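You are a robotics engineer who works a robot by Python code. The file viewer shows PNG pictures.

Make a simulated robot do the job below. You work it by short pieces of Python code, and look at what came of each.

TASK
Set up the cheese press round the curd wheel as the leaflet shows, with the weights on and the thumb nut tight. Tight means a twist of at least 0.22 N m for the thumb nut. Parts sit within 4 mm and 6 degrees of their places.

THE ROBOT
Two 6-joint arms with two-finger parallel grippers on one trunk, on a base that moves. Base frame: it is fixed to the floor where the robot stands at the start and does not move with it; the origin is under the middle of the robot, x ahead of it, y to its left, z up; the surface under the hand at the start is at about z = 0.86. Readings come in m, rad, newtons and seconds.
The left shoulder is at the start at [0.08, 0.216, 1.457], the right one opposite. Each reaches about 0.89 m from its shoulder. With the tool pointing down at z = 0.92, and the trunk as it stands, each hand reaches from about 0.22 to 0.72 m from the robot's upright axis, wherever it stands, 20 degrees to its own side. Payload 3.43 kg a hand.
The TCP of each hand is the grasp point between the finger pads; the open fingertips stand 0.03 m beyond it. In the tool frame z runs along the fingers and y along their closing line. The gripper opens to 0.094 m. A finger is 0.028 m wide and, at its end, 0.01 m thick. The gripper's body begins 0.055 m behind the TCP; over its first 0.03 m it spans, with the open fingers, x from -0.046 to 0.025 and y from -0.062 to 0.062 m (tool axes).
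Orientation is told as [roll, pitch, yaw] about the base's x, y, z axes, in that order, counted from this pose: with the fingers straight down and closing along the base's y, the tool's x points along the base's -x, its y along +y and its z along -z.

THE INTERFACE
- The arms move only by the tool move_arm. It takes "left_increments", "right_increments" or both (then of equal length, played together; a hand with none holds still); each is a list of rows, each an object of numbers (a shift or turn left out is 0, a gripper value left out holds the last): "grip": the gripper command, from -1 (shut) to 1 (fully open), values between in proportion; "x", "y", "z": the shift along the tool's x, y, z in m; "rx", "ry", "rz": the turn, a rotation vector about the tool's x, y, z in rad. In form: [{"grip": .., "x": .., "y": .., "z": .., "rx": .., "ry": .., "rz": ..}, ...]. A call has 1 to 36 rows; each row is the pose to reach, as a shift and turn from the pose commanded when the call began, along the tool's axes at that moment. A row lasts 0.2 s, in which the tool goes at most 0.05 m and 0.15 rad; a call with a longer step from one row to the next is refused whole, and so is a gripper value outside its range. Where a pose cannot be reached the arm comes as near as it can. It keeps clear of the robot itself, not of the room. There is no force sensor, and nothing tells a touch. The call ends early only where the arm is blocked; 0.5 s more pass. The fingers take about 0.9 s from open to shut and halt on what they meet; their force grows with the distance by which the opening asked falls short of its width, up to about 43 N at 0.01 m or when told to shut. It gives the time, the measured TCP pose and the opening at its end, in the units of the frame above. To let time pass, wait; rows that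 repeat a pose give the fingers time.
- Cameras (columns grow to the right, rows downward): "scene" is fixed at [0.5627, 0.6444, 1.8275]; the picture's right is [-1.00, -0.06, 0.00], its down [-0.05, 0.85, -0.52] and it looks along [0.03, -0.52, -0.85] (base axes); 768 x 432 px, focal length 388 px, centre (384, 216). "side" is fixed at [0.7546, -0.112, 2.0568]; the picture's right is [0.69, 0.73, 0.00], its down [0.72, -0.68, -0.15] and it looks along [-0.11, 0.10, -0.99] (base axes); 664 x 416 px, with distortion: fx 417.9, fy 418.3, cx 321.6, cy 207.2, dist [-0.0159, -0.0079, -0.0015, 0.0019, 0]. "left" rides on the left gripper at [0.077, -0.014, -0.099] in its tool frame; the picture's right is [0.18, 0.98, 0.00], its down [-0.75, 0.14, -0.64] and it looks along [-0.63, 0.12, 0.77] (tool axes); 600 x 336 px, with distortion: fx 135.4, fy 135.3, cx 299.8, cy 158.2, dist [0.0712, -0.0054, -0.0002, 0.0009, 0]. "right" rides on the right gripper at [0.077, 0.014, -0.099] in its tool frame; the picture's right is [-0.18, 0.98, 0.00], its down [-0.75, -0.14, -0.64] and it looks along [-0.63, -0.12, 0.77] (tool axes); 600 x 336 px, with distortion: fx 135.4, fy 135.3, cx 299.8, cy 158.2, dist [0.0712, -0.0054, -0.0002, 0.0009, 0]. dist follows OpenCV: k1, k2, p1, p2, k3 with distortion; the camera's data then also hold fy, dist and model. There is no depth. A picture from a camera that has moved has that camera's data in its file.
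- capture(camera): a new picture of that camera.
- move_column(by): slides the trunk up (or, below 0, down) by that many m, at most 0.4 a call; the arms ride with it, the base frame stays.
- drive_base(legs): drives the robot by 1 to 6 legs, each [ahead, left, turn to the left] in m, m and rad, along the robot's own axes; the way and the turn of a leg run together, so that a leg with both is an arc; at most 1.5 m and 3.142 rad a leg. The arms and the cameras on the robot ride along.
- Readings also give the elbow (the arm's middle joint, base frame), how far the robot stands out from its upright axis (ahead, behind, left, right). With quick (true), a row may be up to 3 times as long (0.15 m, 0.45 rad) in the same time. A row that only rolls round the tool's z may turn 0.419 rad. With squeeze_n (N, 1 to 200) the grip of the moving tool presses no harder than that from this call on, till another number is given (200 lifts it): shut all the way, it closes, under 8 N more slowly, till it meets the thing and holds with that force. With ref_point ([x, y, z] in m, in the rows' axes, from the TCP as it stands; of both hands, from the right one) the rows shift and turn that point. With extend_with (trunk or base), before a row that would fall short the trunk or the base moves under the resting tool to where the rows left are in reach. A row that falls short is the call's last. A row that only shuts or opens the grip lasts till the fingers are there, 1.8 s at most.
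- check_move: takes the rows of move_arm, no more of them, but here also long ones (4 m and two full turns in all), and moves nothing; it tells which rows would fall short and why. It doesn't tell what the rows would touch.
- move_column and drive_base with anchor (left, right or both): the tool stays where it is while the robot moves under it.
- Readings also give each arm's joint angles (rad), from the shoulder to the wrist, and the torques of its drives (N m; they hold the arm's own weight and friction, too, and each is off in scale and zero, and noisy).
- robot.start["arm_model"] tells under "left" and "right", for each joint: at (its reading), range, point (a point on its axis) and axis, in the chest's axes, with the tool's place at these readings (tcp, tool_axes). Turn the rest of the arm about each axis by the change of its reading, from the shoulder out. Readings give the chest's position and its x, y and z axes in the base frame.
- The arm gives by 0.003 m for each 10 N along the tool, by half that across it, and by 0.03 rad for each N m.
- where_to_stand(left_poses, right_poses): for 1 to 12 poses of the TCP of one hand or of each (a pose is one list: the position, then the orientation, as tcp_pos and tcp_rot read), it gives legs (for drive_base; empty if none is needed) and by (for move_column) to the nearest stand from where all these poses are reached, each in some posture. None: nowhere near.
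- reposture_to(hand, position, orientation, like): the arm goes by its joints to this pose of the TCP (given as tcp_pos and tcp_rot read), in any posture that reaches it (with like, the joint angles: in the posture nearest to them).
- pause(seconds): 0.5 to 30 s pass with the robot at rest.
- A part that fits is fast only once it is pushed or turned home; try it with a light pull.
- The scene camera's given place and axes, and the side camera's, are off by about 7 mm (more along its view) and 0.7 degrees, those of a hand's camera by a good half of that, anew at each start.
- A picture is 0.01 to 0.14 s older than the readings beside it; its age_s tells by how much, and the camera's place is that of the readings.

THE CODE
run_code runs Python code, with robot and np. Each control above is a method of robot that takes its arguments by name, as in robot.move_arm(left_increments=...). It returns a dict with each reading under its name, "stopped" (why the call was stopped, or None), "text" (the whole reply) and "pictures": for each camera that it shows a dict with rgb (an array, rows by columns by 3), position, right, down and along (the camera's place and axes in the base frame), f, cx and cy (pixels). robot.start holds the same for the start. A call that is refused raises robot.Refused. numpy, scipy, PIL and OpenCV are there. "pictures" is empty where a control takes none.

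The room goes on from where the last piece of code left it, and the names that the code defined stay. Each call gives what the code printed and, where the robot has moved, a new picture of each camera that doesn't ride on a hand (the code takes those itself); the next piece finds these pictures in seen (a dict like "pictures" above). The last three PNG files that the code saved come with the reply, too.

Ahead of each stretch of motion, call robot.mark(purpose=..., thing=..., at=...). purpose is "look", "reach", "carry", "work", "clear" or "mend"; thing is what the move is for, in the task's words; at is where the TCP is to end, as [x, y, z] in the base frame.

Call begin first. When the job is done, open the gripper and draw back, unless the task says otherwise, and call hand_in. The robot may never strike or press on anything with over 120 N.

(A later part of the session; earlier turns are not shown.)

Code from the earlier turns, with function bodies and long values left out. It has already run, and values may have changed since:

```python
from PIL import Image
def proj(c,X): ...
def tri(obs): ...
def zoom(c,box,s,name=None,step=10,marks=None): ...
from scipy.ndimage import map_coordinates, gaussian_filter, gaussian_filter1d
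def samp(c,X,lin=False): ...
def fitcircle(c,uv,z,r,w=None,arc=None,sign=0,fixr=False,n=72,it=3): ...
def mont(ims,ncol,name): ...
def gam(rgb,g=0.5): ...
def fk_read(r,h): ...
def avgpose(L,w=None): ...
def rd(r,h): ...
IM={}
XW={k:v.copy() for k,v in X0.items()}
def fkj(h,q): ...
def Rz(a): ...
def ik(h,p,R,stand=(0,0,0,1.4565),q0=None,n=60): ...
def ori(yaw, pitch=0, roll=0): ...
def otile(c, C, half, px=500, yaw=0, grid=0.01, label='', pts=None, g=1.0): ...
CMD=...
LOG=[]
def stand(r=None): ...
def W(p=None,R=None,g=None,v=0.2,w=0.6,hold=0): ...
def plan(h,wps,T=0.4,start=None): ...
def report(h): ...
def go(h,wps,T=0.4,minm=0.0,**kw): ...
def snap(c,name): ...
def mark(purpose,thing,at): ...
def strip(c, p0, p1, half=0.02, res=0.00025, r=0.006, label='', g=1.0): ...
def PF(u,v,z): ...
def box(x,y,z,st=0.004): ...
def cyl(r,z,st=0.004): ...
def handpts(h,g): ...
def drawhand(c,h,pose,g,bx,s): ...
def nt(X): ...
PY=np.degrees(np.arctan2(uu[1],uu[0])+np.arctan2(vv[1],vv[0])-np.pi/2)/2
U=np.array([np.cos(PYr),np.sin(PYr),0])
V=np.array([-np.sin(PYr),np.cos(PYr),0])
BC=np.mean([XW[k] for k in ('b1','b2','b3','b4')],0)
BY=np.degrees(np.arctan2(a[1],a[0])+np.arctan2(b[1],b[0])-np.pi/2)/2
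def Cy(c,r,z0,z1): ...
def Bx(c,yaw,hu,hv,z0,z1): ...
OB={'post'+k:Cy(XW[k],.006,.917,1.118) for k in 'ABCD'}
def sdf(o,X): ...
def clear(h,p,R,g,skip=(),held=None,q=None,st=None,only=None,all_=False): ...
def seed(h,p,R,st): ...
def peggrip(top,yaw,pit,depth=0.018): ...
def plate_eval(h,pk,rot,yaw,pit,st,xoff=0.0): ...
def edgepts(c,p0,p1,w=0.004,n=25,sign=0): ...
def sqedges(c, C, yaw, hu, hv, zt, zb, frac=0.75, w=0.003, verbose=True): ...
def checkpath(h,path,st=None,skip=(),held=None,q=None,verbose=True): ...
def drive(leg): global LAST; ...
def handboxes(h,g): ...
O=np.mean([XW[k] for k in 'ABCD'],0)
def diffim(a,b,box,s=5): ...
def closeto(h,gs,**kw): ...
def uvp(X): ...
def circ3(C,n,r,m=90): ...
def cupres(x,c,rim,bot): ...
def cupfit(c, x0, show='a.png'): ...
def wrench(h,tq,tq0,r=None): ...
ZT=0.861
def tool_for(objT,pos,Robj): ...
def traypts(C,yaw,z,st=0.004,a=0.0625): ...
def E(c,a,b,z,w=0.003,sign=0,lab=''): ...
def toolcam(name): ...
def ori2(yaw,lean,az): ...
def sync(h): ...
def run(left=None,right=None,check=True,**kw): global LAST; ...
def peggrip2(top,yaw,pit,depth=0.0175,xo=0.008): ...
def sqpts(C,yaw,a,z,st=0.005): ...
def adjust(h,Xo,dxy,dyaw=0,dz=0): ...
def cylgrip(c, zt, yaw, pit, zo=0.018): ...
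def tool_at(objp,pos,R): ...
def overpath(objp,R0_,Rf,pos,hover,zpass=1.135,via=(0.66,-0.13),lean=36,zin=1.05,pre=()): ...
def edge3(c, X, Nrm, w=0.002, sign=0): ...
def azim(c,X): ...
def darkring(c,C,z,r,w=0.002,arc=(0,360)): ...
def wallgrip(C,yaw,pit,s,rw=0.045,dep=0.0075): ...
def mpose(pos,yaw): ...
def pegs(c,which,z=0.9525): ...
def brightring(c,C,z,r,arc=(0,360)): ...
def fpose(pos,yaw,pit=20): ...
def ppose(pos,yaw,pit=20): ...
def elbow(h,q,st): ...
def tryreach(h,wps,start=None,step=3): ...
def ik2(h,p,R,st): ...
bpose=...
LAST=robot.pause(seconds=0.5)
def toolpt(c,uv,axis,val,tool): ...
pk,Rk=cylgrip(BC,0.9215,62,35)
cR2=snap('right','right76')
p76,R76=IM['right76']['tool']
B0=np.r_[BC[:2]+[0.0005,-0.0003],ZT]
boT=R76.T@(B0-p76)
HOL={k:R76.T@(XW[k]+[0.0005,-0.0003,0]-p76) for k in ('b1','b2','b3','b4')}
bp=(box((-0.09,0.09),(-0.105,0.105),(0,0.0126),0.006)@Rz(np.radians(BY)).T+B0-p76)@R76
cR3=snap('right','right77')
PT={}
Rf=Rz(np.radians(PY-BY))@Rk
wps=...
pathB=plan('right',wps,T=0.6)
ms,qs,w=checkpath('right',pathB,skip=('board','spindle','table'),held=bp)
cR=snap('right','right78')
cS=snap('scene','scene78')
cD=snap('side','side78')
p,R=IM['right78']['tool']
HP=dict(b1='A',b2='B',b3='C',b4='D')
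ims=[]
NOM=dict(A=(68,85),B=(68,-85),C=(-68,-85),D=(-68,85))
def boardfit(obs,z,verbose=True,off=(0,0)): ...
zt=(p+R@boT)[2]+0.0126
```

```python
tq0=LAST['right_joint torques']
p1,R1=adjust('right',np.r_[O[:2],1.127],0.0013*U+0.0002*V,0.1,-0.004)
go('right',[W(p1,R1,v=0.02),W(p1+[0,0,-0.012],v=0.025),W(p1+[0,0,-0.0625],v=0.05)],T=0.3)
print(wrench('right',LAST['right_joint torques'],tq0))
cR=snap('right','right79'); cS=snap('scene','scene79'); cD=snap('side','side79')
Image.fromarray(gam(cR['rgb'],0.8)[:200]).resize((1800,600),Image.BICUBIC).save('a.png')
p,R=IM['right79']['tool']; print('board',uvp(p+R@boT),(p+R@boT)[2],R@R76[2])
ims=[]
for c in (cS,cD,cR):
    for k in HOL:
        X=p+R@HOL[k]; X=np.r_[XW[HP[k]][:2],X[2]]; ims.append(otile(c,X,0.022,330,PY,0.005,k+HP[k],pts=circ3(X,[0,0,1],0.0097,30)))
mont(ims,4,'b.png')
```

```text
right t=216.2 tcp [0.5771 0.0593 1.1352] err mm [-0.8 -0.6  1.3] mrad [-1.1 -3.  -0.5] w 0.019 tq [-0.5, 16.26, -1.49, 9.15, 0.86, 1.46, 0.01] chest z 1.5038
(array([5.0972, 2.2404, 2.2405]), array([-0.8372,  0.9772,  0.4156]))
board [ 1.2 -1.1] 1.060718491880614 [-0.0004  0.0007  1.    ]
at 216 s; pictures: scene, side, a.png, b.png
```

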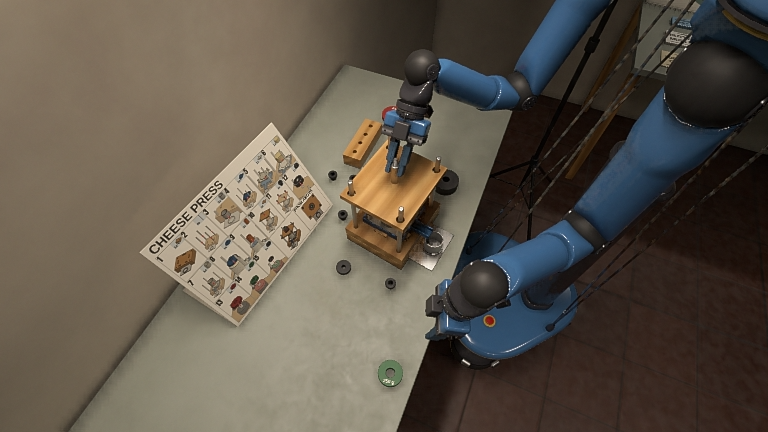

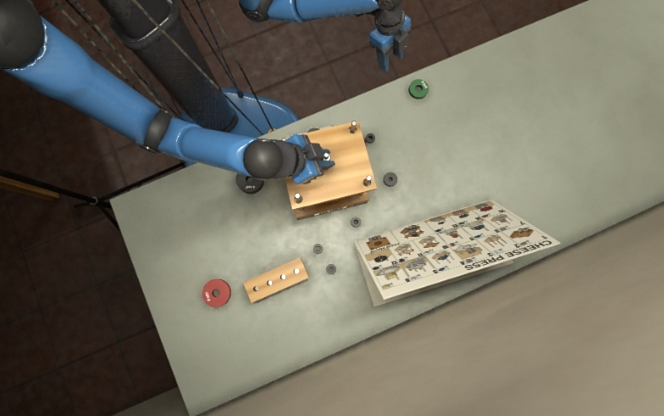

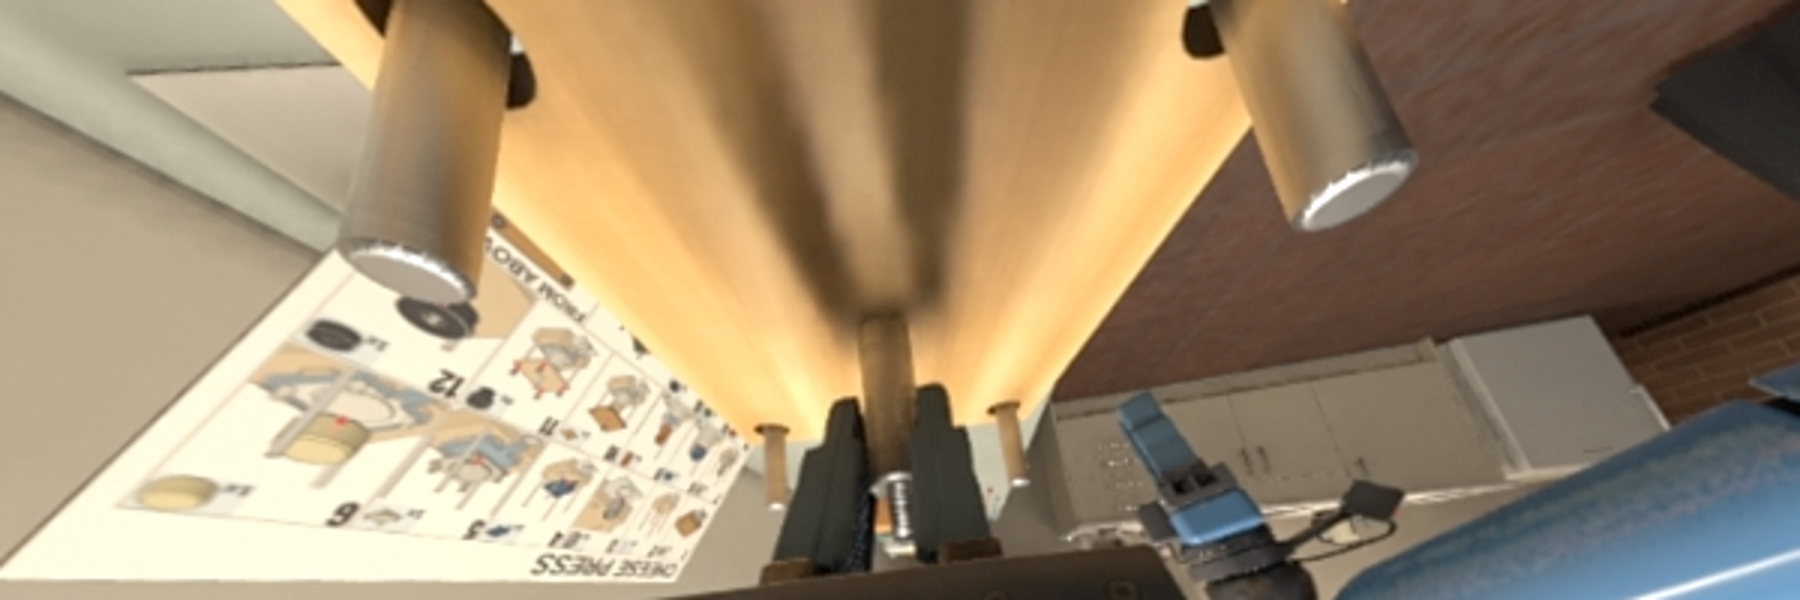

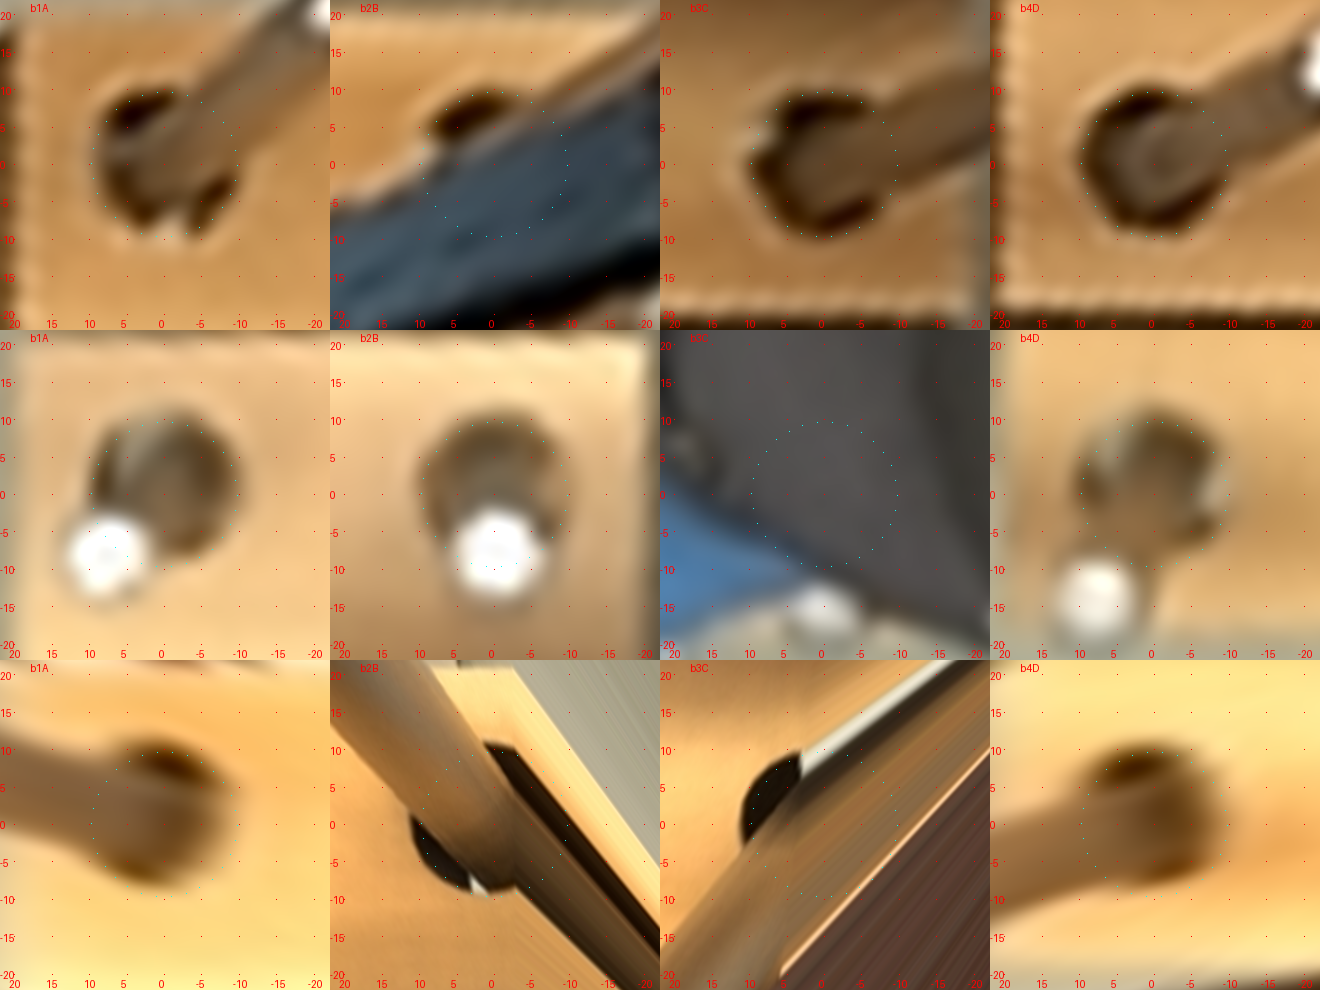

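```python
def prof(c,X,nn,w=0.014,n=141,along=None):
    s=np.linspace(-w,w,n); P=X+s[:,None]*nn
    I=samp(c,P) if along is None else np.mean([samp(c,P+t) for t in along],0)
    return s,I
def twoedge(s,I,r,w=0.003,sign=0):
    G=gaussian_filter1d(I,2.5,axis=0,order=1); out=[]
    for sg in (-1,1):
        g=np.linalg.norm(G,axis=1) if sign==0 else sg*sign*G.sum(1)
        m=np.where(abs(s-sg*r)<w)[0]; j=m[g[m].argmax()]; j=min(max(j,1),len(s)-2); den=g[j-1]-2*g[j]+g[j+1]
        out.append(s[j]+(0.5*(g[j-1]-g[j+1])/den if den<0 else 0)*(s[1]-s[0]))
    return np.mean(out),(out[1]-out[0])/2
def gaps(obs,zt,zr=(0.02,0.035)):
    A=[];b=[]
    for c,k in obs:
        X=np.r_[PT[k][:2],zt]; d=X-c['position']; nn=np.cross([0,0,1.],d); nn/=np.linalg.norm(nn); dh=np.cross(nn,[0,0,1.])
        s,I=prof(c,X,nn,along=[dh*t for t in np.linspace(-0.002,0.002,5)]); ho,hr=twoedge(s,I,0.0097,sign=1)
        s,I=prof(c,X,nn,along=[np.array([0,0,t]) for t in np.linspace(*zr,12)]); po,pr=twoedge(s,I,0.006,0.0025)
        nu,nv=nn@U,nn@V; u,v=NOM[k]; print(k,'n (%.2f %.2f) hole %.2f r %.1f post %.2f r %.1f  diff %.2f'%(nu,nv,ho*1e3,hr*1e3,po*1e3,pr*1e3,(ho-po)*1e3))
        A.append([nu,nv,-v*nu+u*nv]); b.append((ho-po)*1e3)
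    A=np.array(A); x=np.linalg.lstsq(A,np.array(b),rcond=None)[0]; print('board offset u %.2f v %.2f yaw %.2f deg'%(x[0],x[1],np.degrees(x[2])),'res',np.round(A@x-b,2)); return x
zt=(p+R@boT)[2]+0.0126
gaps([(cS,'A'),(cS,'C'),(cS,'D'),(cR,'A'),(cR,'D'),(cR,'B')],zt)
boardfit([(cS,k,(20,170)) for k in 'ACD'],zt); boardfit([(cD,k,(-130,70)) for k in 'ABD'],zt)
# hand camera: near holes against post tops in the same picture
for k,arc in (('B',(70,130)),('C',(10,70))):
    F=fitcircle(cR,PT[k],zt,0.0097,w=0.003,sign=1,fixr=True,arc=arc); G=fitcircle(cR,PT[k],1.1172,0.006,w=0.002); print(k,uvp(F['C']),uvp(G['C']),G['r'])
```

```text
A n (0.75 0.66) hole 0.60 r 10.2 post 0.13 r 5.9  diff 0.47
C n (0.93 0.36) hole 0.37 r 9.5 post -0.65 r 5.8  diff 1.02
D n (0.88 0.48) hole -0.07 r 9.8 post -0.89 r 6.2  diff 0.82
A n (-0.96 0.28) hole -0.93 r 9.4 post 1.02 r 5.6  diff -1.95
D n (-0.95 -0.31) hole -0.82 r 9.3 post 0.09 r 5.6  diff -0.91
B n (-0.62 0.79) hole 1.05 r 9.4 post 1.37 r 5.7  diff -0.31
board offset u 1.03 v -0.23 yaw -0.13 deg res [ 0.2  -0.26  0.22  0.66 -0.24 -0.51]
A [ 1.1 -0.4] 0.28
C [0.1 0.2] 0.28
D [0.4 0.2] 0.15
centre u 0.42 v -0.09 yaw -0.23 deg
A [1.9 0.1] 0.18
B [ 1.3 -0.3] 0.32
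D [1.8 1.1] 0.22
centre u 1.51 v 0.42 yaw -0.31 deg
B [ 68.7 -83.3] [ 64.6 -86.3] 0.005917760800675298
C [-67.7 -83.2] [-65.2 -86.1] 0.0062264483896530215
at 216 s; pictures: none, as the robot has not moved
```

```python
tq0=LAST['right_joint torques']
p1,R1=adjust('right',np.r_[O[:2],1.06],-0.0008*U,0.2,-0.001)
go('right',[W(p1,R1,v=0.005,hold=0.25),W(p1+[0,0,-0.0045],v=0.015)],T=0.2)
print(wrench('right',LAST['right_joint torques'],tq0))
cR=snap('right','right80'); cS=snap('scene','scene80'); cD=snap('side','side80')
Image.fromarray(gam(cR['rgb'],0.8)[:200]).resize((1800,600),Image.BICUBIC).save('a.png')
p,R=IM['right80']['tool']; print('board',uvp(p+R@boT),(p+R@boT)[2],R@R76[2])
zt=(p+R@boT)[2]+0.0126
gaps([(cS,'A'),(cS,'C'),(cS,'D'),(cR,'A'),(cR,'D'),(cR,'B')],zt)
boardfit([(cS,k,(20,170)) for k in 'ACD'],zt); boardfit([(cD,k,(-130,70)) for k in 'ABD'],zt)
```

```text
right t=217.1 tcp [0.576  0.0604 1.1341] err mm [-1.3  0.1  5.7] mrad [-1.2 -2.3  6.3] w 0.019 tq [-0.14, 11.7, -1.49, 4.79, 0.24, 0.58, -0.17] chest z 1.5046
(array([-3.2976, -0.1113, 11.2955]), array([-0.1678, -0.3733, -0.5058]))
board [-0.8 -1.1] 1.0590921114982268 [0.0002 0.0004 1.    ]
A n (0.75 0.66) hole -0.49 r 9.5 post 0.07 r 5.9  diff -0.56
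C n (0.93 0.36) hole -0.59 r 9.4 post -0.63 r 5.8  diff 0.04
D n (0.88 0.48) hole -1.64 r 9.3 post -0.88 r 6.3  diff -0.76
A n (-0.96 0.28) hole 1.73 r 9.5 post 1.60 r 5.6  diff 0.14
D n (-0.95 -0.30) hole 1.77 r 9.4 post 0.75 r 5.7  diff 1.02
B n (-0.61 0.79) hole 2.33 r 9.5 post 1.50 r 5.7  diff 0.84
board offset u -0.46 v 0.10 yaw 0.17 deg res [ 0.23 -0.27  0.1   0.62 -0.32 -0.47]
A [-1.2  0.8] 0.66
C [-0.6 -0.1] 0.19
D [-1.6 -0.1] 0.15
centre u -0.98 v 0.32 yaw 0.31 deg
A [-0.5  1. ] 0.16
B [0.6 0.9] 0.24
D [-0.5  1.2] 0.48
centre u -0.04 v 0.96 yaw 0.18 deg
at 217 s; pictures: scene, side, a.png
```

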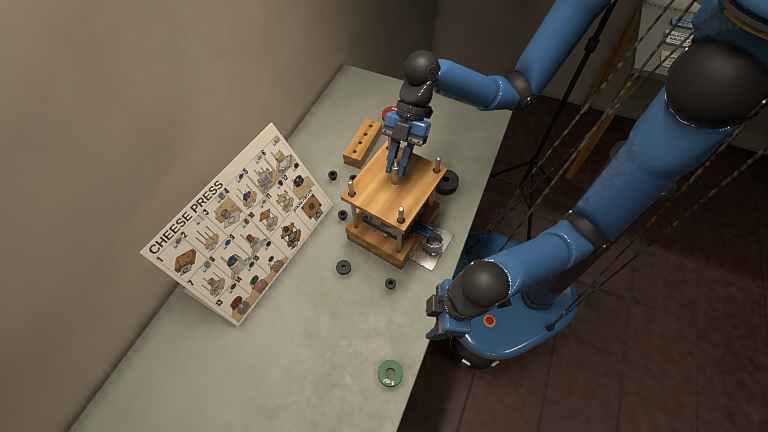

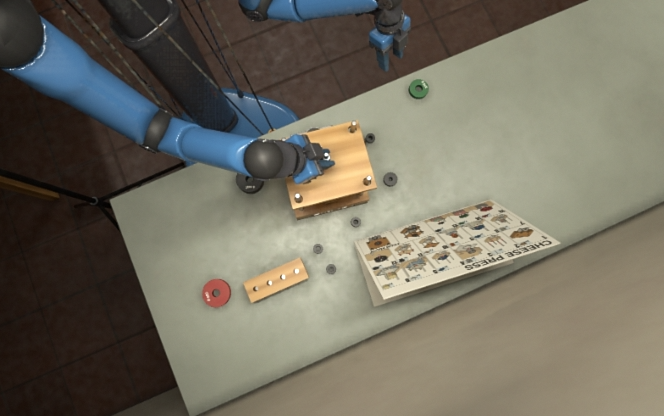

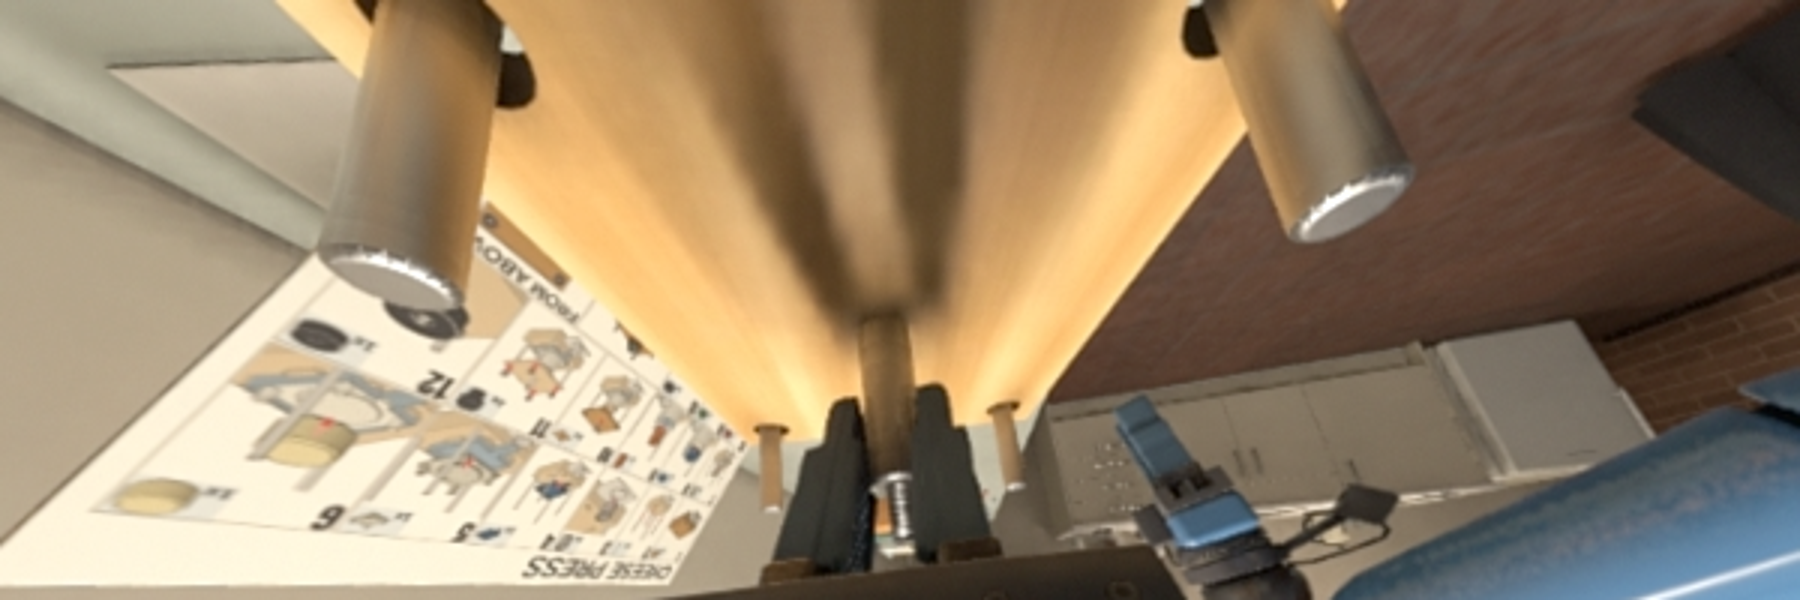

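```python
for h,c,r in LOG:
    if h=='right' and 9<r['t']<59:
        pm,Rm=avgpose([rd(r,h),fk_read(r,h)]); print(r['t'],'cmd z %.4f meas %.4f err %.1f'%(c[0][2],pm[2],(pm[2]-c[0][2])*1e3),r['right_gripper_width'],r['right_joint torques'][1],r['right_joint torques'][3])
im=Image.fromarray(cR['rgb']).crop((0,70,260,200)).rotate(180).resize((1820,910),Image.BICUBIC); im.save('a.png')
```

```text
10.1 cmd z 1.1571 meas 1.1576 err 0.5 0.0113 24.06 8.34
11.6 cmd z 1.1401 meas 1.1407 err 0.7 0.0113 23.65 8.75
13.5 cmd z 1.1131 meas 1.1138 err 0.7 0.0113 23.74 7.79
14.5 cmd z 1.0991 meas 1.1098 err 10.7 0.0113 12.18 1.83
15.6 cmd z 1.1128 meas 1.1102 err -2.5 0.0113 27.44 9.82
16.7 cmd z 1.1128 meas 1.1142 err 1.4 0.0266 22.47 6.99
20.4 cmd z 1.0876 meas 1.0892 err 1.6 0.0266 19.58 7.79
21.1 cmd z 1.0876 meas 1.0893 err 1.7 0.0114 19.94 7.42
25.3 cmd z 1.1466 meas 1.1487 err 2.2 0.0114 21.8 7.41
26.8 cmd z 1.1276 meas 1.1284 err 0.9 0.0114 22.75 8.43
28.4 cmd z 1.0978 meas 1.1125 err 14.7 0.0114 8.72 -0.29
29.5 cmd z 1.1138 meas 1.1125 err -1.4 0.0114 23.09 9.14
30.5 cmd z 1.1138 meas 1.1144 err 0.5 0.0264 19.96 7.06
34.8 cmd z 1.0877 meas 1.0895 err 1.8 0.0264 19.15 7.31
35.5 cmd z 1.0877 meas 1.0889 err 1.3 0.0114 18.77 7.7
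38.9 cmd z 1.1466 meas 1.1477 err 1.1 0.0114 17.99 7.57
40.4 cmd z 1.1276 meas 1.1280 err 0.5 0.0114 17.3 8.0
41.9 cmd z 1.1000 meas 1.1126 err 12.6 0.0114 4.05 -0.59
43.1 cmd z 1.1151 meas 1.1128 err -2.3 0.0114 22.92 11.46
44.2 cmd z 1.1151 meas 1.1163 err 1.3 0.0265 15.98 6.62
47.6 cmd z 1.0877 meas 1.0887 err 1.0 0.0265 18.14 7.65
48.3 cmd z 1.0877 meas 1.0883 err 0.6 0.0115 18.33 7.15
52.2 cmd z 1.1466 meas 1.1478 err 1.2 0.0114 14.08 7.37
53.9 cmd z 1.1276 meas 1.1282 err 0.7 0.0114 12.93 7.22
55.4 cmd z 1.1000 meas 1.1129 err 12.9 0.0114 -1.23 -1.81
56.7 cmd z 1.1154 meas 1.1130 err -2.5 0.0114 15.42 10.45
57.8 cmd z 1.1154 meas 1.1159 err 0.5 0.0264 12.38 6.9
at 217 s; pictures: a.png
```

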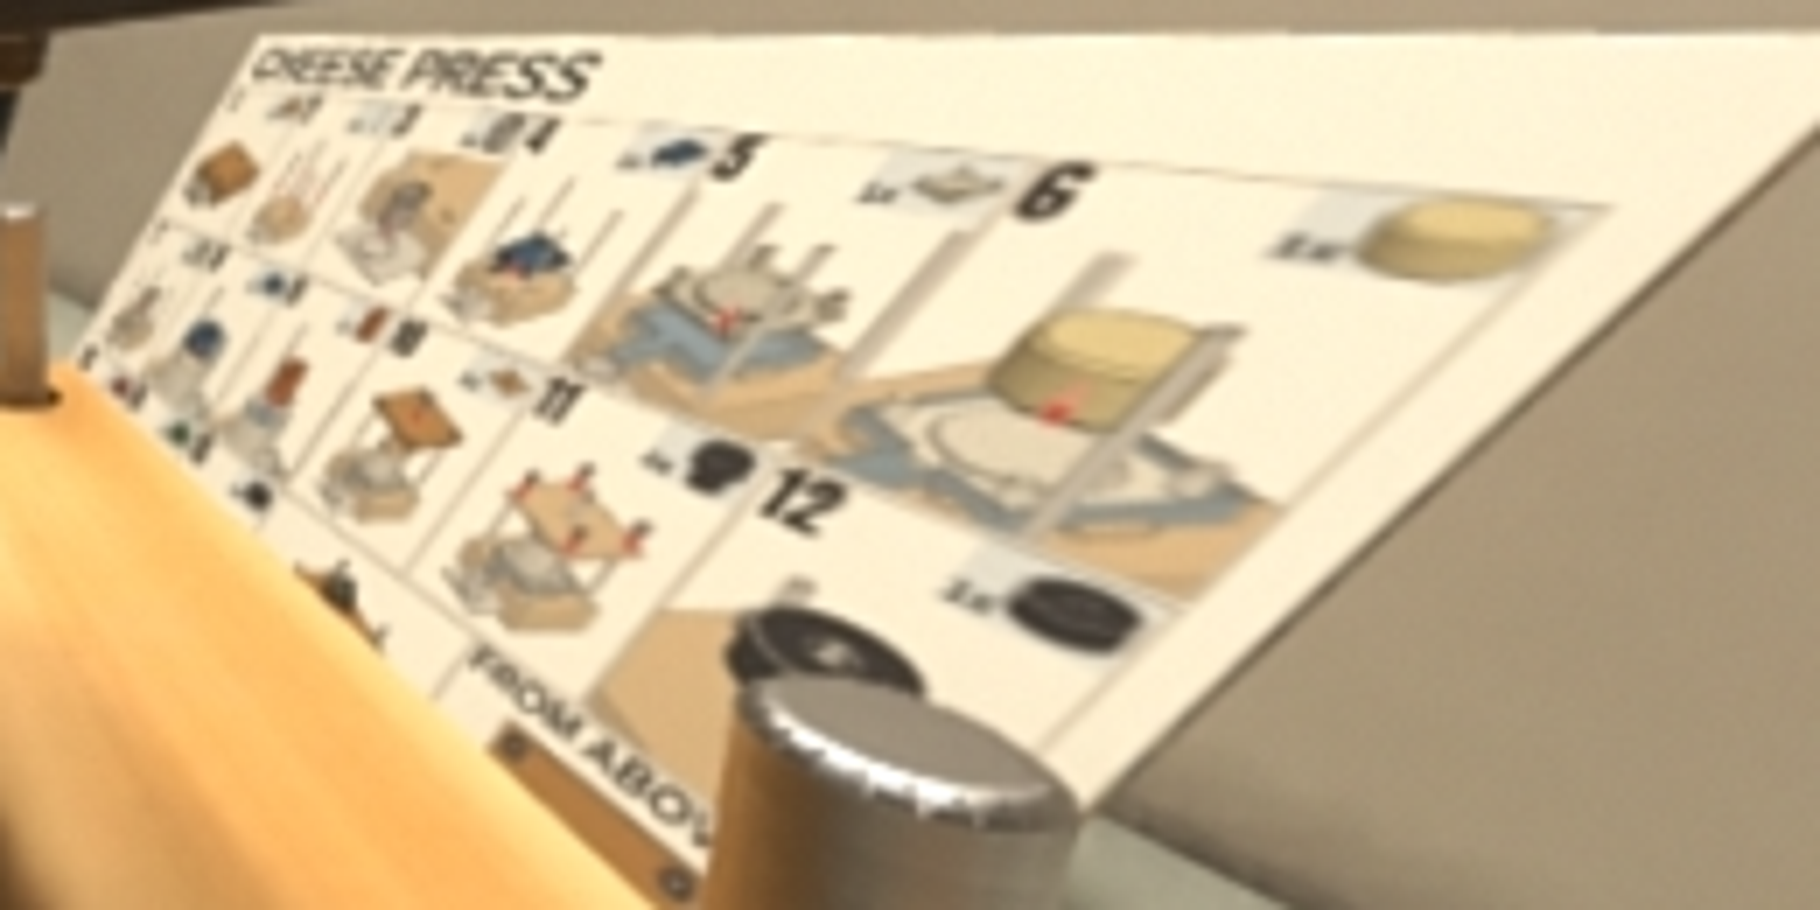

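```python
ZB=1.0575; ZBT=ZB+0.0126
OB['board']=Bx(O,PY,0.09,0.105,ZB,ZBT); OB['spindle']=Cy(O,0.0095,ZBT,ZBT+0.083)
def bushgrip(c,zf,yaw,pit,dx=0.003,up=0.002):
    # zf: underside of the flange; lowest finger corner is `up` above it and dx nearer than the axis
    R=ori(yaw,pit); f=Rz(np.radians(yaw))[:,0]
    return np.array([c[0],c[1],zf+up])-dx*f-R@np.array([0.014,0,0.031]),R
st=stand()
pr,Rr,gr=CMD['right']; RP=pr+handpts('right',0.019)@Rr.T
from scipy.spatial import cKDTree
TR=cKDTree(RP)
for h,b,k in (('left','u1','D'),('left','u2','A'),('left','u2','C'),('right','u3','C'),('right','u4','B'),('right','u3','B'),('right','u4','C'),('right','u4','A')):
    print(h,b,k)
    for pit in (15,20,25,30,35):
        sh=np.array([st[0]+0.08,0.216 if h=='left' else -0.216])
        a0=np.degrees(np.arctan2(*(XW[b][:2]-sh)[::-1])); a1=np.degrees(np.arctan2(*(PT[k][:2]-sh)[::-1]))
        p0,R0_=bushgrip(XW[b],0.872,a0,pit); q0,m0=ik2(h,p0,R0_,st); c0=clear(h,p0,R0_,0.042,skip=(b,'table'),q=q0,st=st)
        p1,R1=bushgrip(PT[k],1.14,a1,pit); q1,m1=ik2(h,p1,R1,st)
        p2,R2=bushgrip(PT[k],ZBT,a1,pit); q2,m2=ik2(h,p2,R2,st); c2=clear(h,p2,R2,0.04,skip=('board',),q=q2,st=st)
        d=TR.query(p2+handpts(h,0.04)@R2.T)[0].min() if h=='left' else 0
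        print('   pit %d pick yaw %.0f m %.2f clr %.0f %s | top yaw %.0f m %.2f | seat m %.2f clr %.0f %s, other hand %.0f'%(pit,a0,m0,c0[0]*1e3,c0[1],a1,m1,m2,c2[0]*1e3,c2[1],d*1e3))
```

```text
left u1 D
   pit 15 pick yaw 5 m 0.70 clr 9 board | top yaw -6 m -0.17 | seat m 0.07 clr 14 postD, other hand 43
   pit 20 pick yaw 5 m 0.80 clr 10 base | top yaw -6 m -0.08 | seat m 0.16 clr 14 postD, other hand 43
   pit 25 pick yaw 5 m 0.90 clr 8 base | top yaw -6 m 0.02 | seat m 0.27 clr 14 postD, other hand 43
   pit 30 pick yaw 5 m 0.91 clr 5 base | top yaw -6 m 0.13 | seat m 0.30 clr 14 postD, other hand 43
   pit 35 pick yaw 5 m 0.90 clr 5 base | top yaw -6 m 0.14 | seat m 0.28 clr 14 postD, other hand 44
left u2 A
   pit 15 pick yaw -16 m 0.43 clr -38 spindle | top yaw -12 m 0.01 | seat m 0.20 clr 14 postA, other hand 33
   pit 20 pick yaw -16 m 0.56 clr -38 spindle | top yaw -12 m 0.07 | seat m 0.27 clr 14 postA, other hand 29
   pit 25 pick yaw -16 m 0.66 clr -40 mould | top yaw -12 m 0.15 | seat m 0.35 clr 14 postA, other hand 23
   pit 30 pick yaw -16 m 0.73 clr -42 mould | top yaw -12 m 0.24 | seat m 0.44 clr 14 postA, other hand 18
   pit 35 pick yaw -16 m 0.77 clr -47 board | top yaw -12 m 0.33 | seat m 0.55 clr 7 spindle, other hand 14
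left u2 C
   pit 15 pick yaw -16 m 0.43 clr -38 spindle | top yaw -31 m -0.20 | seat m 0.05 clr 14 postC, other hand 1
   pit 20 pick yaw -16 m 0.56 clr -38 spindle | top yaw -31 m -0.10 | seat m 0.15 clr 14 postC, other hand 1
   pit 25 pick yaw -16 m 0.66 clr -40 mould | top yaw -31 m -0.00 | seat m 0.25 clr 14 postC, other hand 9
   pit 30 pick yaw -16 m 0.73 clr -42 mould | top yaw -31 m 0.08 | seat m 0.21 clr 14 postC, other hand 19
   pit 35 pick yaw -16 m 0.77 clr -47 board | top yaw -31 m 0.04 | seat m 0.19 clr 14 postC, other hand 28
right u3 C
   pit 15 pick yaw 14 m 0.63 clr 9 board | top yaw 39 m -0.16 | seat m 0.07 clr 14 postC, other hand 0
   pit 20 pick yaw 14 m 0.72 clr 1 board | top yaw 39 m -0.08 | seat m 0.16 clr 14 postC, other hand 0
   pit 25 pick yaw 14 m 0.80 clr -7 board | top yaw 39 m 0.02 | seat m 0.27 clr 14 postC, other hand 0
   pit 30 pick yaw 14 m 0.85 clr -9 board | top yaw 39 m 0.13 | seat m 0.31 clr 14 postC, other hand 0
   pit 35 pick yaw 14 m 0.89 clr -2 board | top yaw 39 m 0.14 | seat m 0.28 clr 14 postC, other hand 0
right u4 B
   pit 15 pick yaw 12 m -1.01 clr 28 rack | top yaw 23 m -0.08 | seat m 0.12 clr 14 postB, other hand 0
   pit 20 pick yaw 12 m 0.18 clr 25 rack | top yaw 23 m -0.01 | seat m 0.21 clr 14 postB, other hand 0
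   pit 25 pick yaw 12 m 0.37 clr 22 rack | top yaw 23 m 0.08 | seat m 0.30 clr 14 postB, other hand 0
   pit 30 pick yaw 12 m 0.48 clr 16 board | top yaw 23 m 0.17 | seat m 0.40 clr 14 postB, other hand 0
   pit 35 pick yaw 12 m 0.55 clr 10 board | top yaw 23 m 0.28 | seat m 0.47 clr 14 postB, other hand 0
right u3 B
   pit 15 pick yaw 14 m 0.63 clr 9 board | top yaw 23 m -0.08 | seat m 0.12 clr 14 postB, other hand 0
   pit 20 pick yaw 14 m 0.72 clr 1 board | top yaw 23 m -0.01 | seat m 0.21 clr 14 postB, other hand 0
   pit 25 pick yaw 14 m 0.80 clr -7 board | top yaw 23 m 0.08 | seat m 0.30 clr 14 postB, other hand 0
   pit 30 pick yaw 14 m 0.85 clr -9 board | top yaw 23 m 0.17 | seat m 0.40 clr 14 postB, other hand 0
   pit 35 pick yaw 14 m 0.89 clr -2 board | top yaw 23 m 0.28 | seat m 0.47 clr 14 postB, other hand 0
right u4 C
   pit 15 pick yaw 12 m -1.01 clr 28 rack | top yaw 39 m -0.16 | seat m 0.07 clr 14 postC, other hand 0
   pit 20 pick yaw 12 m 0.18 clr 25 rack | top yaw 39 m -0.08 | seat m 0.16 clr 14 postC, other hand 0
   pit 25 pick yaw 12 m 0.37 clr 22 rack | top yaw 39 m 0.02 | seat m 0.27 clr 14 postC, other hand 0
   pit 30 pick yaw 12 m 0.48 clr 16 board | top yaw 39 m 0.13 | seat m 0.31 clr 14 postC, other hand 0
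   pit 35 pick yaw 12 m 0.55 clr 10 board | top yaw 39 m 0.14 | seat m 0.28 clr 14 postC, other hand 0
right u4 A
   pit 15 pick yaw 12 m -1.01 clr 28 rack | top yaw 33 m 0.18 | seat m 0.36 clr 14 postA, other hand 0
   pit 20 pick yaw 12 m 0.18 clr 25 rack | top yaw 33 m 0.23 | seat m 0.41 clr 9 spindle, other hand 0
   pit 25 pick yaw 12 m 0.37 clr 22 rack | top yaw 33 m 0.30 | seat m 0.48 clr 3 spindle, other hand 0
   pit 30 pick yaw 12 m 0.48 clr 16 board | top yaw 33 m 0.37 | seat m 0.56 clr -1 spindle, other hand 0
   pit 35 pick yaw 12 m 0.55 clr 10 board | top yaw 33 m 0.45 | seat m 0.64 clr 6 spindle, other hand 0
at 217 s; pictures: none, as the robot has not moved
```

```python
print({k:OB[k] for k in OB if k.startswith('leaf') or k in ('base','rack')})
def armpts(h,q,st):
    ps=fkj(h,q)[3]; C=Rz(st[2]); return ps@C.T+[st[0],st[1],st[3]]
print(armpts('right',LAST['right_joint angles'],st))
ap=armpts('right',LAST['right_joint angles'],st)
mont([strip(c,ap[4]+(ap[4]-ap[2])*0.2,ap[2]-(ap[4]-ap[2])*0.2,0.08,0.0006,0.04) for c in (cS,cD)],2,'a.png')
```

```text
{'base': ('b', array([0.5815, 0.0711]), np.float64(-29.27887082920957), 0.089, 0.105, 0.861, 0.917), 'rack': ('b', array([ 0.6946, -0.2204]), -19.7, 0.03, 0.085, 0.861, 0.905), 'leaf0': ('b', array([0.9421, 0.1565]), np.float64(-26.716614083448036), 0.0975, np.float64(0.21219648466116328), 0.86, np.float64(0.904199267569518)), 'leaf1': ('b', array([0.9537, 0.1507]), np.float64(-26.716614083448036), 0.08458333333333334, np.float64(0.21219648466116328), 0.86, np.float64(0.9483985351390359)), 'leaf2': ('b', array([0.9652, 0.1449]), np.float64(-26.716614083448036), 0.07166666666666667, np.float64(0.21219648466116328), 0.86, np.float64(0.9925978027085538)), 'leaf3': ('b', array([0.9767, 0.1391]), np.float64(-26.716614083448036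), 0.05875, np.float64(0.21219648466116328), 0.86, np.float64(1.0367970702780718)), 'leaf4': ('b', array([0.9883, 0.1333]), np.float64(-26.716614083448036), 0.04583333333333334, np.float64(0.21219648466116328), 0.86, np.float64(1.0809963378475897)), 'leaf5': ('b', array([0.9998, 0.1275]), np.float64(-26.716614083448036), 0.032916666666666664, np.float64(0.21219648466116328), 0.86, np.float64(1.1251956054171077))}
[[ 0.1752 -0.2163  1.6067]
 [ 0.1753 -0.2162  1.5048]
 [ 0.2762 -0.1697  1.1579]
 [ 0.3716 -0.1256  1.1834]
 [ 0.5348 -0.0503  1.3031]
 [ 0.5488 -0.0126  1.2457]]
at 217 s; pictures: a.png
```

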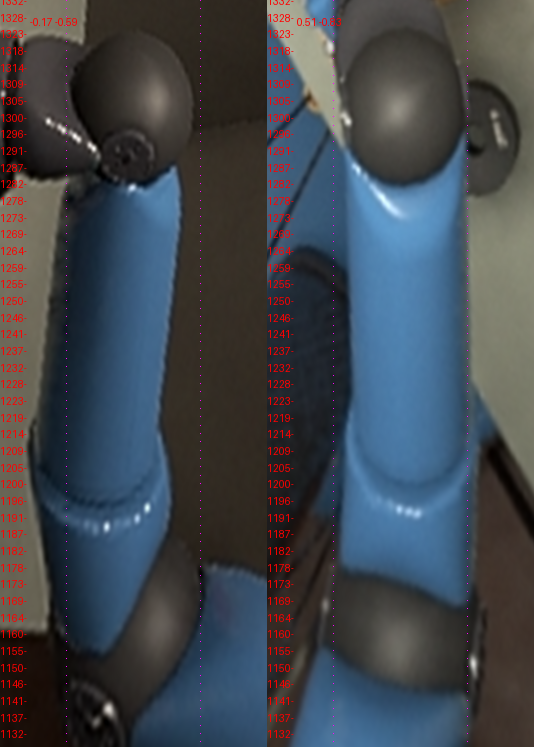

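```python
def clear(h,p,R,g,skip=(),held=None,q=None,st=None,only=None,all_=False):
    X=p+handpts(h,g)@R.T; out={}
    if q is not None:
        ps=armpts(h,q,st); t=np.linspace(0,1,20)[:,None]; FA=np.r_[ps[2]+(ps[3]-ps[2])*t,ps[3]+(ps[4]-ps[3])*t]; FR=np.r_[np.full(20,0.05),np.full(20,0.042)]
    for k,o in OB.items():
        if k in skip or (only and not k.startswith(only)): continue
        if k!='table' and np.linalg.norm(o[1]-p[:2])>0.5: continue
        d=sdf(o,X).min()
        if q is not None: d=min(d,(sdf(o,FA)-FR).min())
        out[k]=d
        if held is not None: out['held-'+k]=sdf(o,p+held@R.T).min()
    if all_: return out
    k=min(out,key=out.get); return out[k],k
BIG=('board','spindle','post','leaf','base','rack','mould')
res=[]
for h in ('right','left'):
  for zc in (1.505,1.46,1.42,1.38):
    s_=(*st[:3],zc)
    for yaw in range(-130,131,10):
        for pit in (0,10,20,30,40,50):
            p0,R0_=bushgrip(XW['u2'],0.872,yaw,pit); q0,m0=ik2(h,p0,R0_,s_)
            if m0<0.08: continue
            c0=clear(h,p0,R0_,0.04,q=q0,st=s_,only=BIG)
            q1,m1=ik(h,p0+[0,0,0.03],R0_,s_,q0); c1=clear(h,p0+[0,0,0.03],R0_,0.04,q=q1,st=s_,only=BIG)
            c=min(c0,c1); res.append((h,zc,yaw,pit,round(m0,2),round(c[0]*1e3),c[1]))
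res.sort(key=lambda r:-r[5])
for r in res[:40]: print(r)
```

```text
('right', 1.46, 70, 50, np.float64(0.46), 3, 'leaf0')
('right', 1.42, 70, 50, np.float64(0.69), 3, 'leaf0')
('right', 1.38, 70, 50, np.float64(0.84), 3, 'leaf0')
('right', 1.46, 80, 30, np.float64(0.28), 2, 'leaf0')
('right', 1.42, 90, 30, np.float64(0.37), 1, 'leaf0')
('right', 1.505, 60, 50, np.float64(0.3), 0, 'board')
('right', 1.46, 60, 50, np.float64(0.63), 0, 'board')
('right', 1.46, 80, 40, np.float64(0.28), 0, 'leaf0')
('right', 1.42, 60, 50, np.float64(0.82), 0, 'board')
('right', 1.42, 80, 40, np.float64(0.55), 0, 'leaf0')
('right', 1.38, 60, 50, np.float64(0.95), 0, 'board')
('right', 1.38, 80, 40, np.float64(0.68), 0, 'leaf0')
('right', 1.42, 90, 40, np.float64(0.32), -1, 'leaf0')
('right', 1.38, 90, 40, np.float64(0.55), -1, 'leaf0')
('right', 1.46, 80, 50, np.float64(0.12), -2, 'leaf0')
('right', 1.42, 80, 50, np.float64(0.49), -2, 'leaf0')
('right', 1.38, -80, 10, np.float64(0.11), -2, 'board')
('right', 1.38, 80, 50, np.float64(0.69), -2, 'leaf0')
('right', 1.38, 110, 30, np.float64(0.1), -2, 'leaf1')
('right', 1.38, 100, 30, np.float64(0.4), -3, 'board')
('right', 1.38, 100, 40, np.float64(0.3), -3, 'leaf1')
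('right', 1.46, 70, 40, np.float64(0.5), -5, 'board')
('right', 1.42, 90, 50, np.float64(0.12), -5, 'leaf0')
('right', 1.38, -70, 10, np.float64(0.22), -5, 'board')
('right', 1.38, 90, 50, np.float64(0.47), -5, 'leaf0')
('right', 1.42, -40, 10, np.float64(0.15), -6, 'board')
('right', 1.42, -30, 10, np.float64(0.24), -6, 'board')
('right', 1.42, -20, 10, np.float64(0.3), -6, 'board')
('right', 1.42, 70, 40, np.float64(0.7), -6, 'board')
('right', 1.38, -60, 10, np.float64(0.3), -6, 'board')
('right', 1.38, -50, 10, np.float64(0.37), -6, 'board')
('right', 1.38, -40, 10, np.float64(0.43), -6, 'board')
('right', 1.38, -30, 10, np.float64(0.48), -6, 'board')
('right', 1.38, 70, 40, np.float64(0.75), -6, 'board')
('right', 1.46, 70, 30, np.float64(0.45), -8, 'board')
('right', 1.38, -20, 10, np.float64(0.52), -8, 'postB')
('right', 1.42, -120, 0, np.float64(0.1), -10, 'postB')
('right', 1.42, 80, 30, np.float64(0.54), -10, 'board')
('right', 1.38, 50, 0, np.float64(0.09), -10, 'postB')
('right', 1.42, -130, 0, np.float64(0.12), -11, 'postB')
at 217 s; pictures: none, as the robot has not moved
```

```python
LC=np.array([0.9421,0.1565]); LYW=-26.7166; LR=Rz(np.radians(LYW))
def LF(a,b,z): return np.r_[LC,0]+a*LR[:,0]+b*LR[:,1]+[0,0,z]
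sl=0.012917/0.0442
cor=[LF(-0.0975,-0.2122,0.861),LF(-0.0975,0.2122,0.861),LF(-0.0975+sl*0.265,-0.2122,1.126)]
print(cor)
edge=np.r_[np.linspace(cor[0],cor[1],60),np.linspace(cor[0],cor[2],40)]
a=zoom(cD,(330,170,470,320),6,marks=proj(cD,edge)); b=zoom(cS,(250,110,390,260),6,marks=proj(cS,edge))
mont([a,b],2,'a.png')
```

```text
[array([0.7596, 0.0108, 0.861 ]), array([0.9504, 0.3899, 0.861 ]), array([ 0.8288, -0.024 ,  1.126 ])]
at 217 s; pictures: a.png
```

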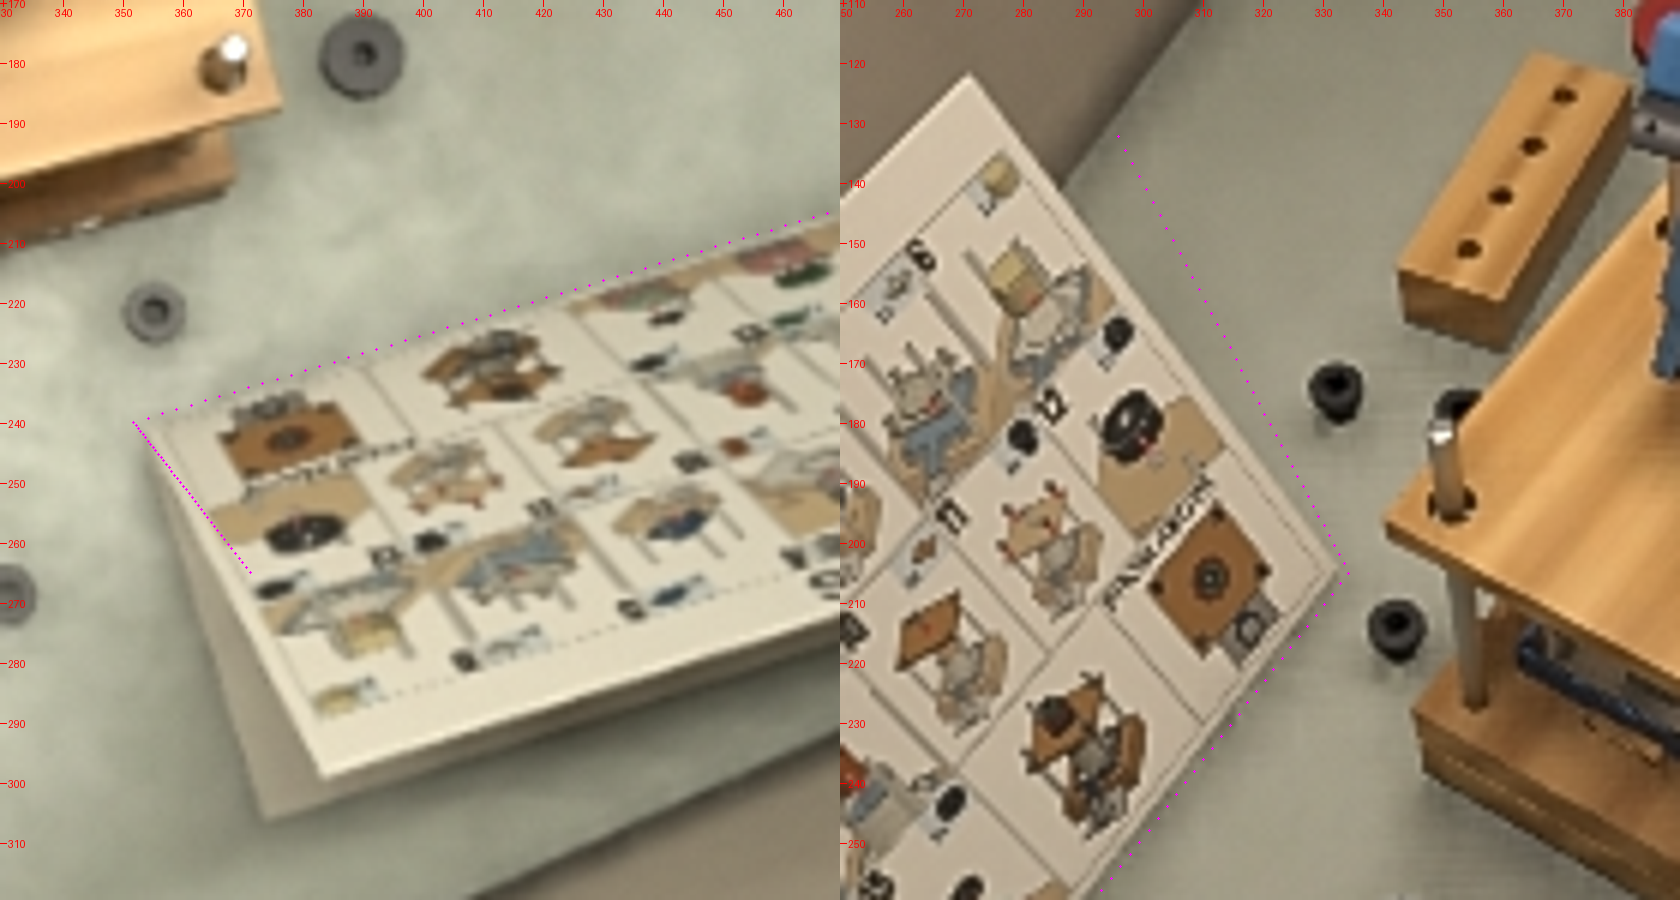

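```python
Xt,res_=tri([(cD,(383.5,299.3)),(cS,(271,121.5))]); print(Xt,res_,LR.T@(Xt-np.r_[LC,0]))
if '_sdf0' not in globals(): _sdf0=sdf
def sdf(o,X):
    if o[0]!='w': return _sdf0(o,X)
    l=(X-np.r_[LC,0.861])@LR; a=np.radians(30)
    d1=(-0.0975-l[:,0])*np.cos(a)+l[:,2]*np.sin(a); d2=abs(l[:,1])-0.2122; d=np.stack([d1,d2,l[:,2]-0.27,l[:,0]-0.0975],1)
    return np.linalg.norm(np.maximum(d,0),axis=1)+np.minimum(d.max(1),0)
for i in range(6): OB.pop('leaf%d'%i,None)
OB['leaf']=('w',np.array([0.80,0.05]))
res=[]
for h in ('right',):
  for zc in (1.505,1.48,1.46,1.42):
    s_=(*st[:3],zc)
    for yaw in range(50,121,5):
        for pit in (20,25,30,35,40,45,50):
            p0,R0_=bushgrip(XW['u2'],0.872,yaw,pit); q0,m0=ik2(h,p0,R0_,s_)
            if m0<0.08: continue
            c0=clear(h,p0,R0_,0.038,q=q0,st=s_,only=BIG,all_=True)
            q1,m1=ik(h,p0+[0,0,0.02],R0_,s_,q0); c1=clear(h,p0+[0,0,0.02],R0_,0.038,q=q1,st=s_,only=BIG,all_=True)
            cc={k:round(min(c0[k],c1[k])*1e3) for k in ('board','base','leaf','postB','postA')}; res.append((min(cc.values()),zc,yaw,pit,round(float(m0),2),cc))
res.sort(key=lambda r:-r[0])
for r in res[:30]: print(r)
```

```text
[ 0.8994 -0.0572  1.1255] [array([-0.5, -0.3]), array([-0.6,  0. ])] [ 0.0579 -0.21    1.1255]
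(16, 1.42, 90, 50, 0.12, {'board': 36, 'base': 16, 'leaf': 16, 'postB': 59, 'postA': 43})
(15, 1.42, 85, 50, 0.35, {'board': 33, 'base': 15, 'leaf': 16, 'postB': 56, 'postA': 41})
(15, 1.42, 90, 45, 0.25, {'board': 25, 'base': 15, 'leaf': 17, 'postB': 47, 'postA': 41})
(13, 1.46, 80, 50, 0.12, {'board': 29, 'base': 13, 'leaf': 16, 'postB': 52, 'postA': 39})
(13, 1.42, 80, 50, 0.49, {'board': 29, 'base': 13, 'leaf': 16, 'postB': 52, 'postA': 39})
(13, 1.42, 85, 45, 0.41, {'board': 21, 'base': 13, 'leaf': 17, 'postB': 44, 'postA': 39})
(13, 1.42, 90, 40, 0.32, {'board': 15, 'base': 13, 'leaf': 18, 'postB': 35, 'postA': 39})
(13, 1.42, 95, 35, 0.2, {'board': 15, 'base': 13, 'leaf': 16, 'postB': 23, 'postA': 40})
(13, 1.42, 95, 40, 0.11, {'board': 23, 'base': 14, 'leaf': 13, 'postB': 36, 'postA': 41})
(12, 1.46, 75, 50, 0.33, {'board': 24, 'base': 12, 'leaf': 17, 'postB': 44, 'postA': 38})
(12, 1.46, 80, 45, 0.23, {'board': 19, 'base': 12, 'leaf': 17, 'postB': 41, 'postA': 38})
(12, 1.42, 75, 50, 0.6, {'board': 24, 'base': 12, 'leaf': 17, 'postB': 44, 'postA': 38})
(12, 1.42, 80, 45, 0.53, {'board': 17, 'base': 12, 'leaf': 17, 'postB': 41, 'postA': 38})
(11, 1.48, 70, 50, 0.29, {'board': 17, 'base': 11, 'leaf': 18, 'postB': 37, 'postA': 37})
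(11, 1.48, 75, 45, 0.18, {'board': 13, 'base': 11, 'leaf': 18, 'postB': 36, 'postA': 37})
(11, 1.46, 70, 50, 0.46, {'board': 17, 'base': 11, 'leaf': 18, 'postB': 37, 'postA': 37})
(11, 1.46, 75, 45, 0.38, {'board': 12, 'base': 11, 'leaf': 18, 'postB': 36, 'postA': 37})
(11, 1.46, 85, 35, 0.12, {'board': 15, 'base': 11, 'leaf': 19, 'postB': 19, 'postA': 37})
(11, 1.42, 70, 50, 0.69, {'board': 17, 'base': 11, 'leaf': 18, 'postB': 37, 'postA': 37})
(11, 1.42, 75, 45, 0.62, {'board': 12, 'base': 11, 'leaf': 18, 'postB': 36, 'postA': 37})
(10, 1.46, 80, 40, 0.28, {'board': 10, 'base': 11, 'leaf': 18, 'postB': 28, 'postA': 37})
(10, 1.42, 85, 40, 0.45, {'board': 10, 'base': 12, 'leaf': 18, 'postB': 32, 'postA': 38})
(10, 1.42, 95, 30, 0.25, {'board': 10, 'base': 12, 'leaf': 19, 'postB': 10, 'postA': 39})
(8, 1.505, 65, 50, 0.14, {'board': 9, 'base': 8, 'leaf': 19, 'postB': 32, 'postA': 37})
(8, 1.48, 65, 50, 0.42, {'board': 9, 'base': 8, 'leaf': 19, 'postB': 32, 'postA': 37})
(8, 1.46, 65, 50, 0.55, {'board': 9, 'base': 8, 'leaf': 19, 'postB': 32, 'postA': 37})
(8, 1.42, 65, 50, 0.76, {'board': 9, 'base': 8, 'leaf': 19, 'postB': 32, 'postA': 37})
(6, 1.48, 70, 45, 0.34, {'board': 6, 'base': 11, 'leaf': 19, 'postB': 30, 'postA': 36})
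(6, 1.48, 75, 40, 0.22, {'board': 6, 'base': 11, 'leaf': 19, 'postB': 24, 'postA': 36})
(6, 1.46, 70, 45, 0.49, {'board': 6, 'base': 11, 'leaf': 19, 'postB': 30, 'postA': 36})
at 217 s; pictures: none, as the robot has not moved
```

```python
for yaw in (-45,-35,-25,-15):
    p0,R0_=bushgrip(XW['u1'],0.872,yaw,28); q0,m0=ik2('left',p0,R0_,st); cs=[]
    for dz in (0,0.05,0.1,0.15,0.2):
        q1,m1=ik('left',p0+[0,0,dz],R0_,st,q0); c=clear('left',p0+[0,0,dz],R0_,0.042,skip=('u1','table'),q=q1,st=st); cs.append((round(c[0]*1e3),c[1],round(m1,2)))
    p1,R1=bushgrip(PT['D'],1.14,yaw,28); q1,m1=ik2('left',p1,R1,st)
    print(yaw,cs,'top',round(m1,2))
```

```text
-45 [(13, 'base', np.float64(0.69)), (26, 'base', np.float64(0.55)), (25, 'board', np.float64(0.41)), (13, 'board', np.float64(0.27)), (25, 'board', np.float64(0.12))] top -0.03
-35 [(13, 'base', np.float64(0.77)), (26, 'base', np.float64(0.63)), (18, 'board', np.float64(0.48)), (13, 'board', np.float64(0.34)), (24, 'board', np.float64(0.19))] top 0.02
-25 [(14, 'base', np.float64(0.85)), (23, 'board', np.float64(0.7)), (10, 'board', np.float64(0.55)), (14, 'board', np.float64(0.4)), (23, 'board', np.float64(0.24))] top 0.05
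-15 [(13, 'base', np.float64(0.91)), (14, 'board', np.float64(0.76)), (5, 'board', np.float64(0.61)), (12, 'board', np.float64(0.45)), (24, 'board', np.float64(0.29))] top 0.07
at 217 s; pictures: none, as the robot has not moved
```

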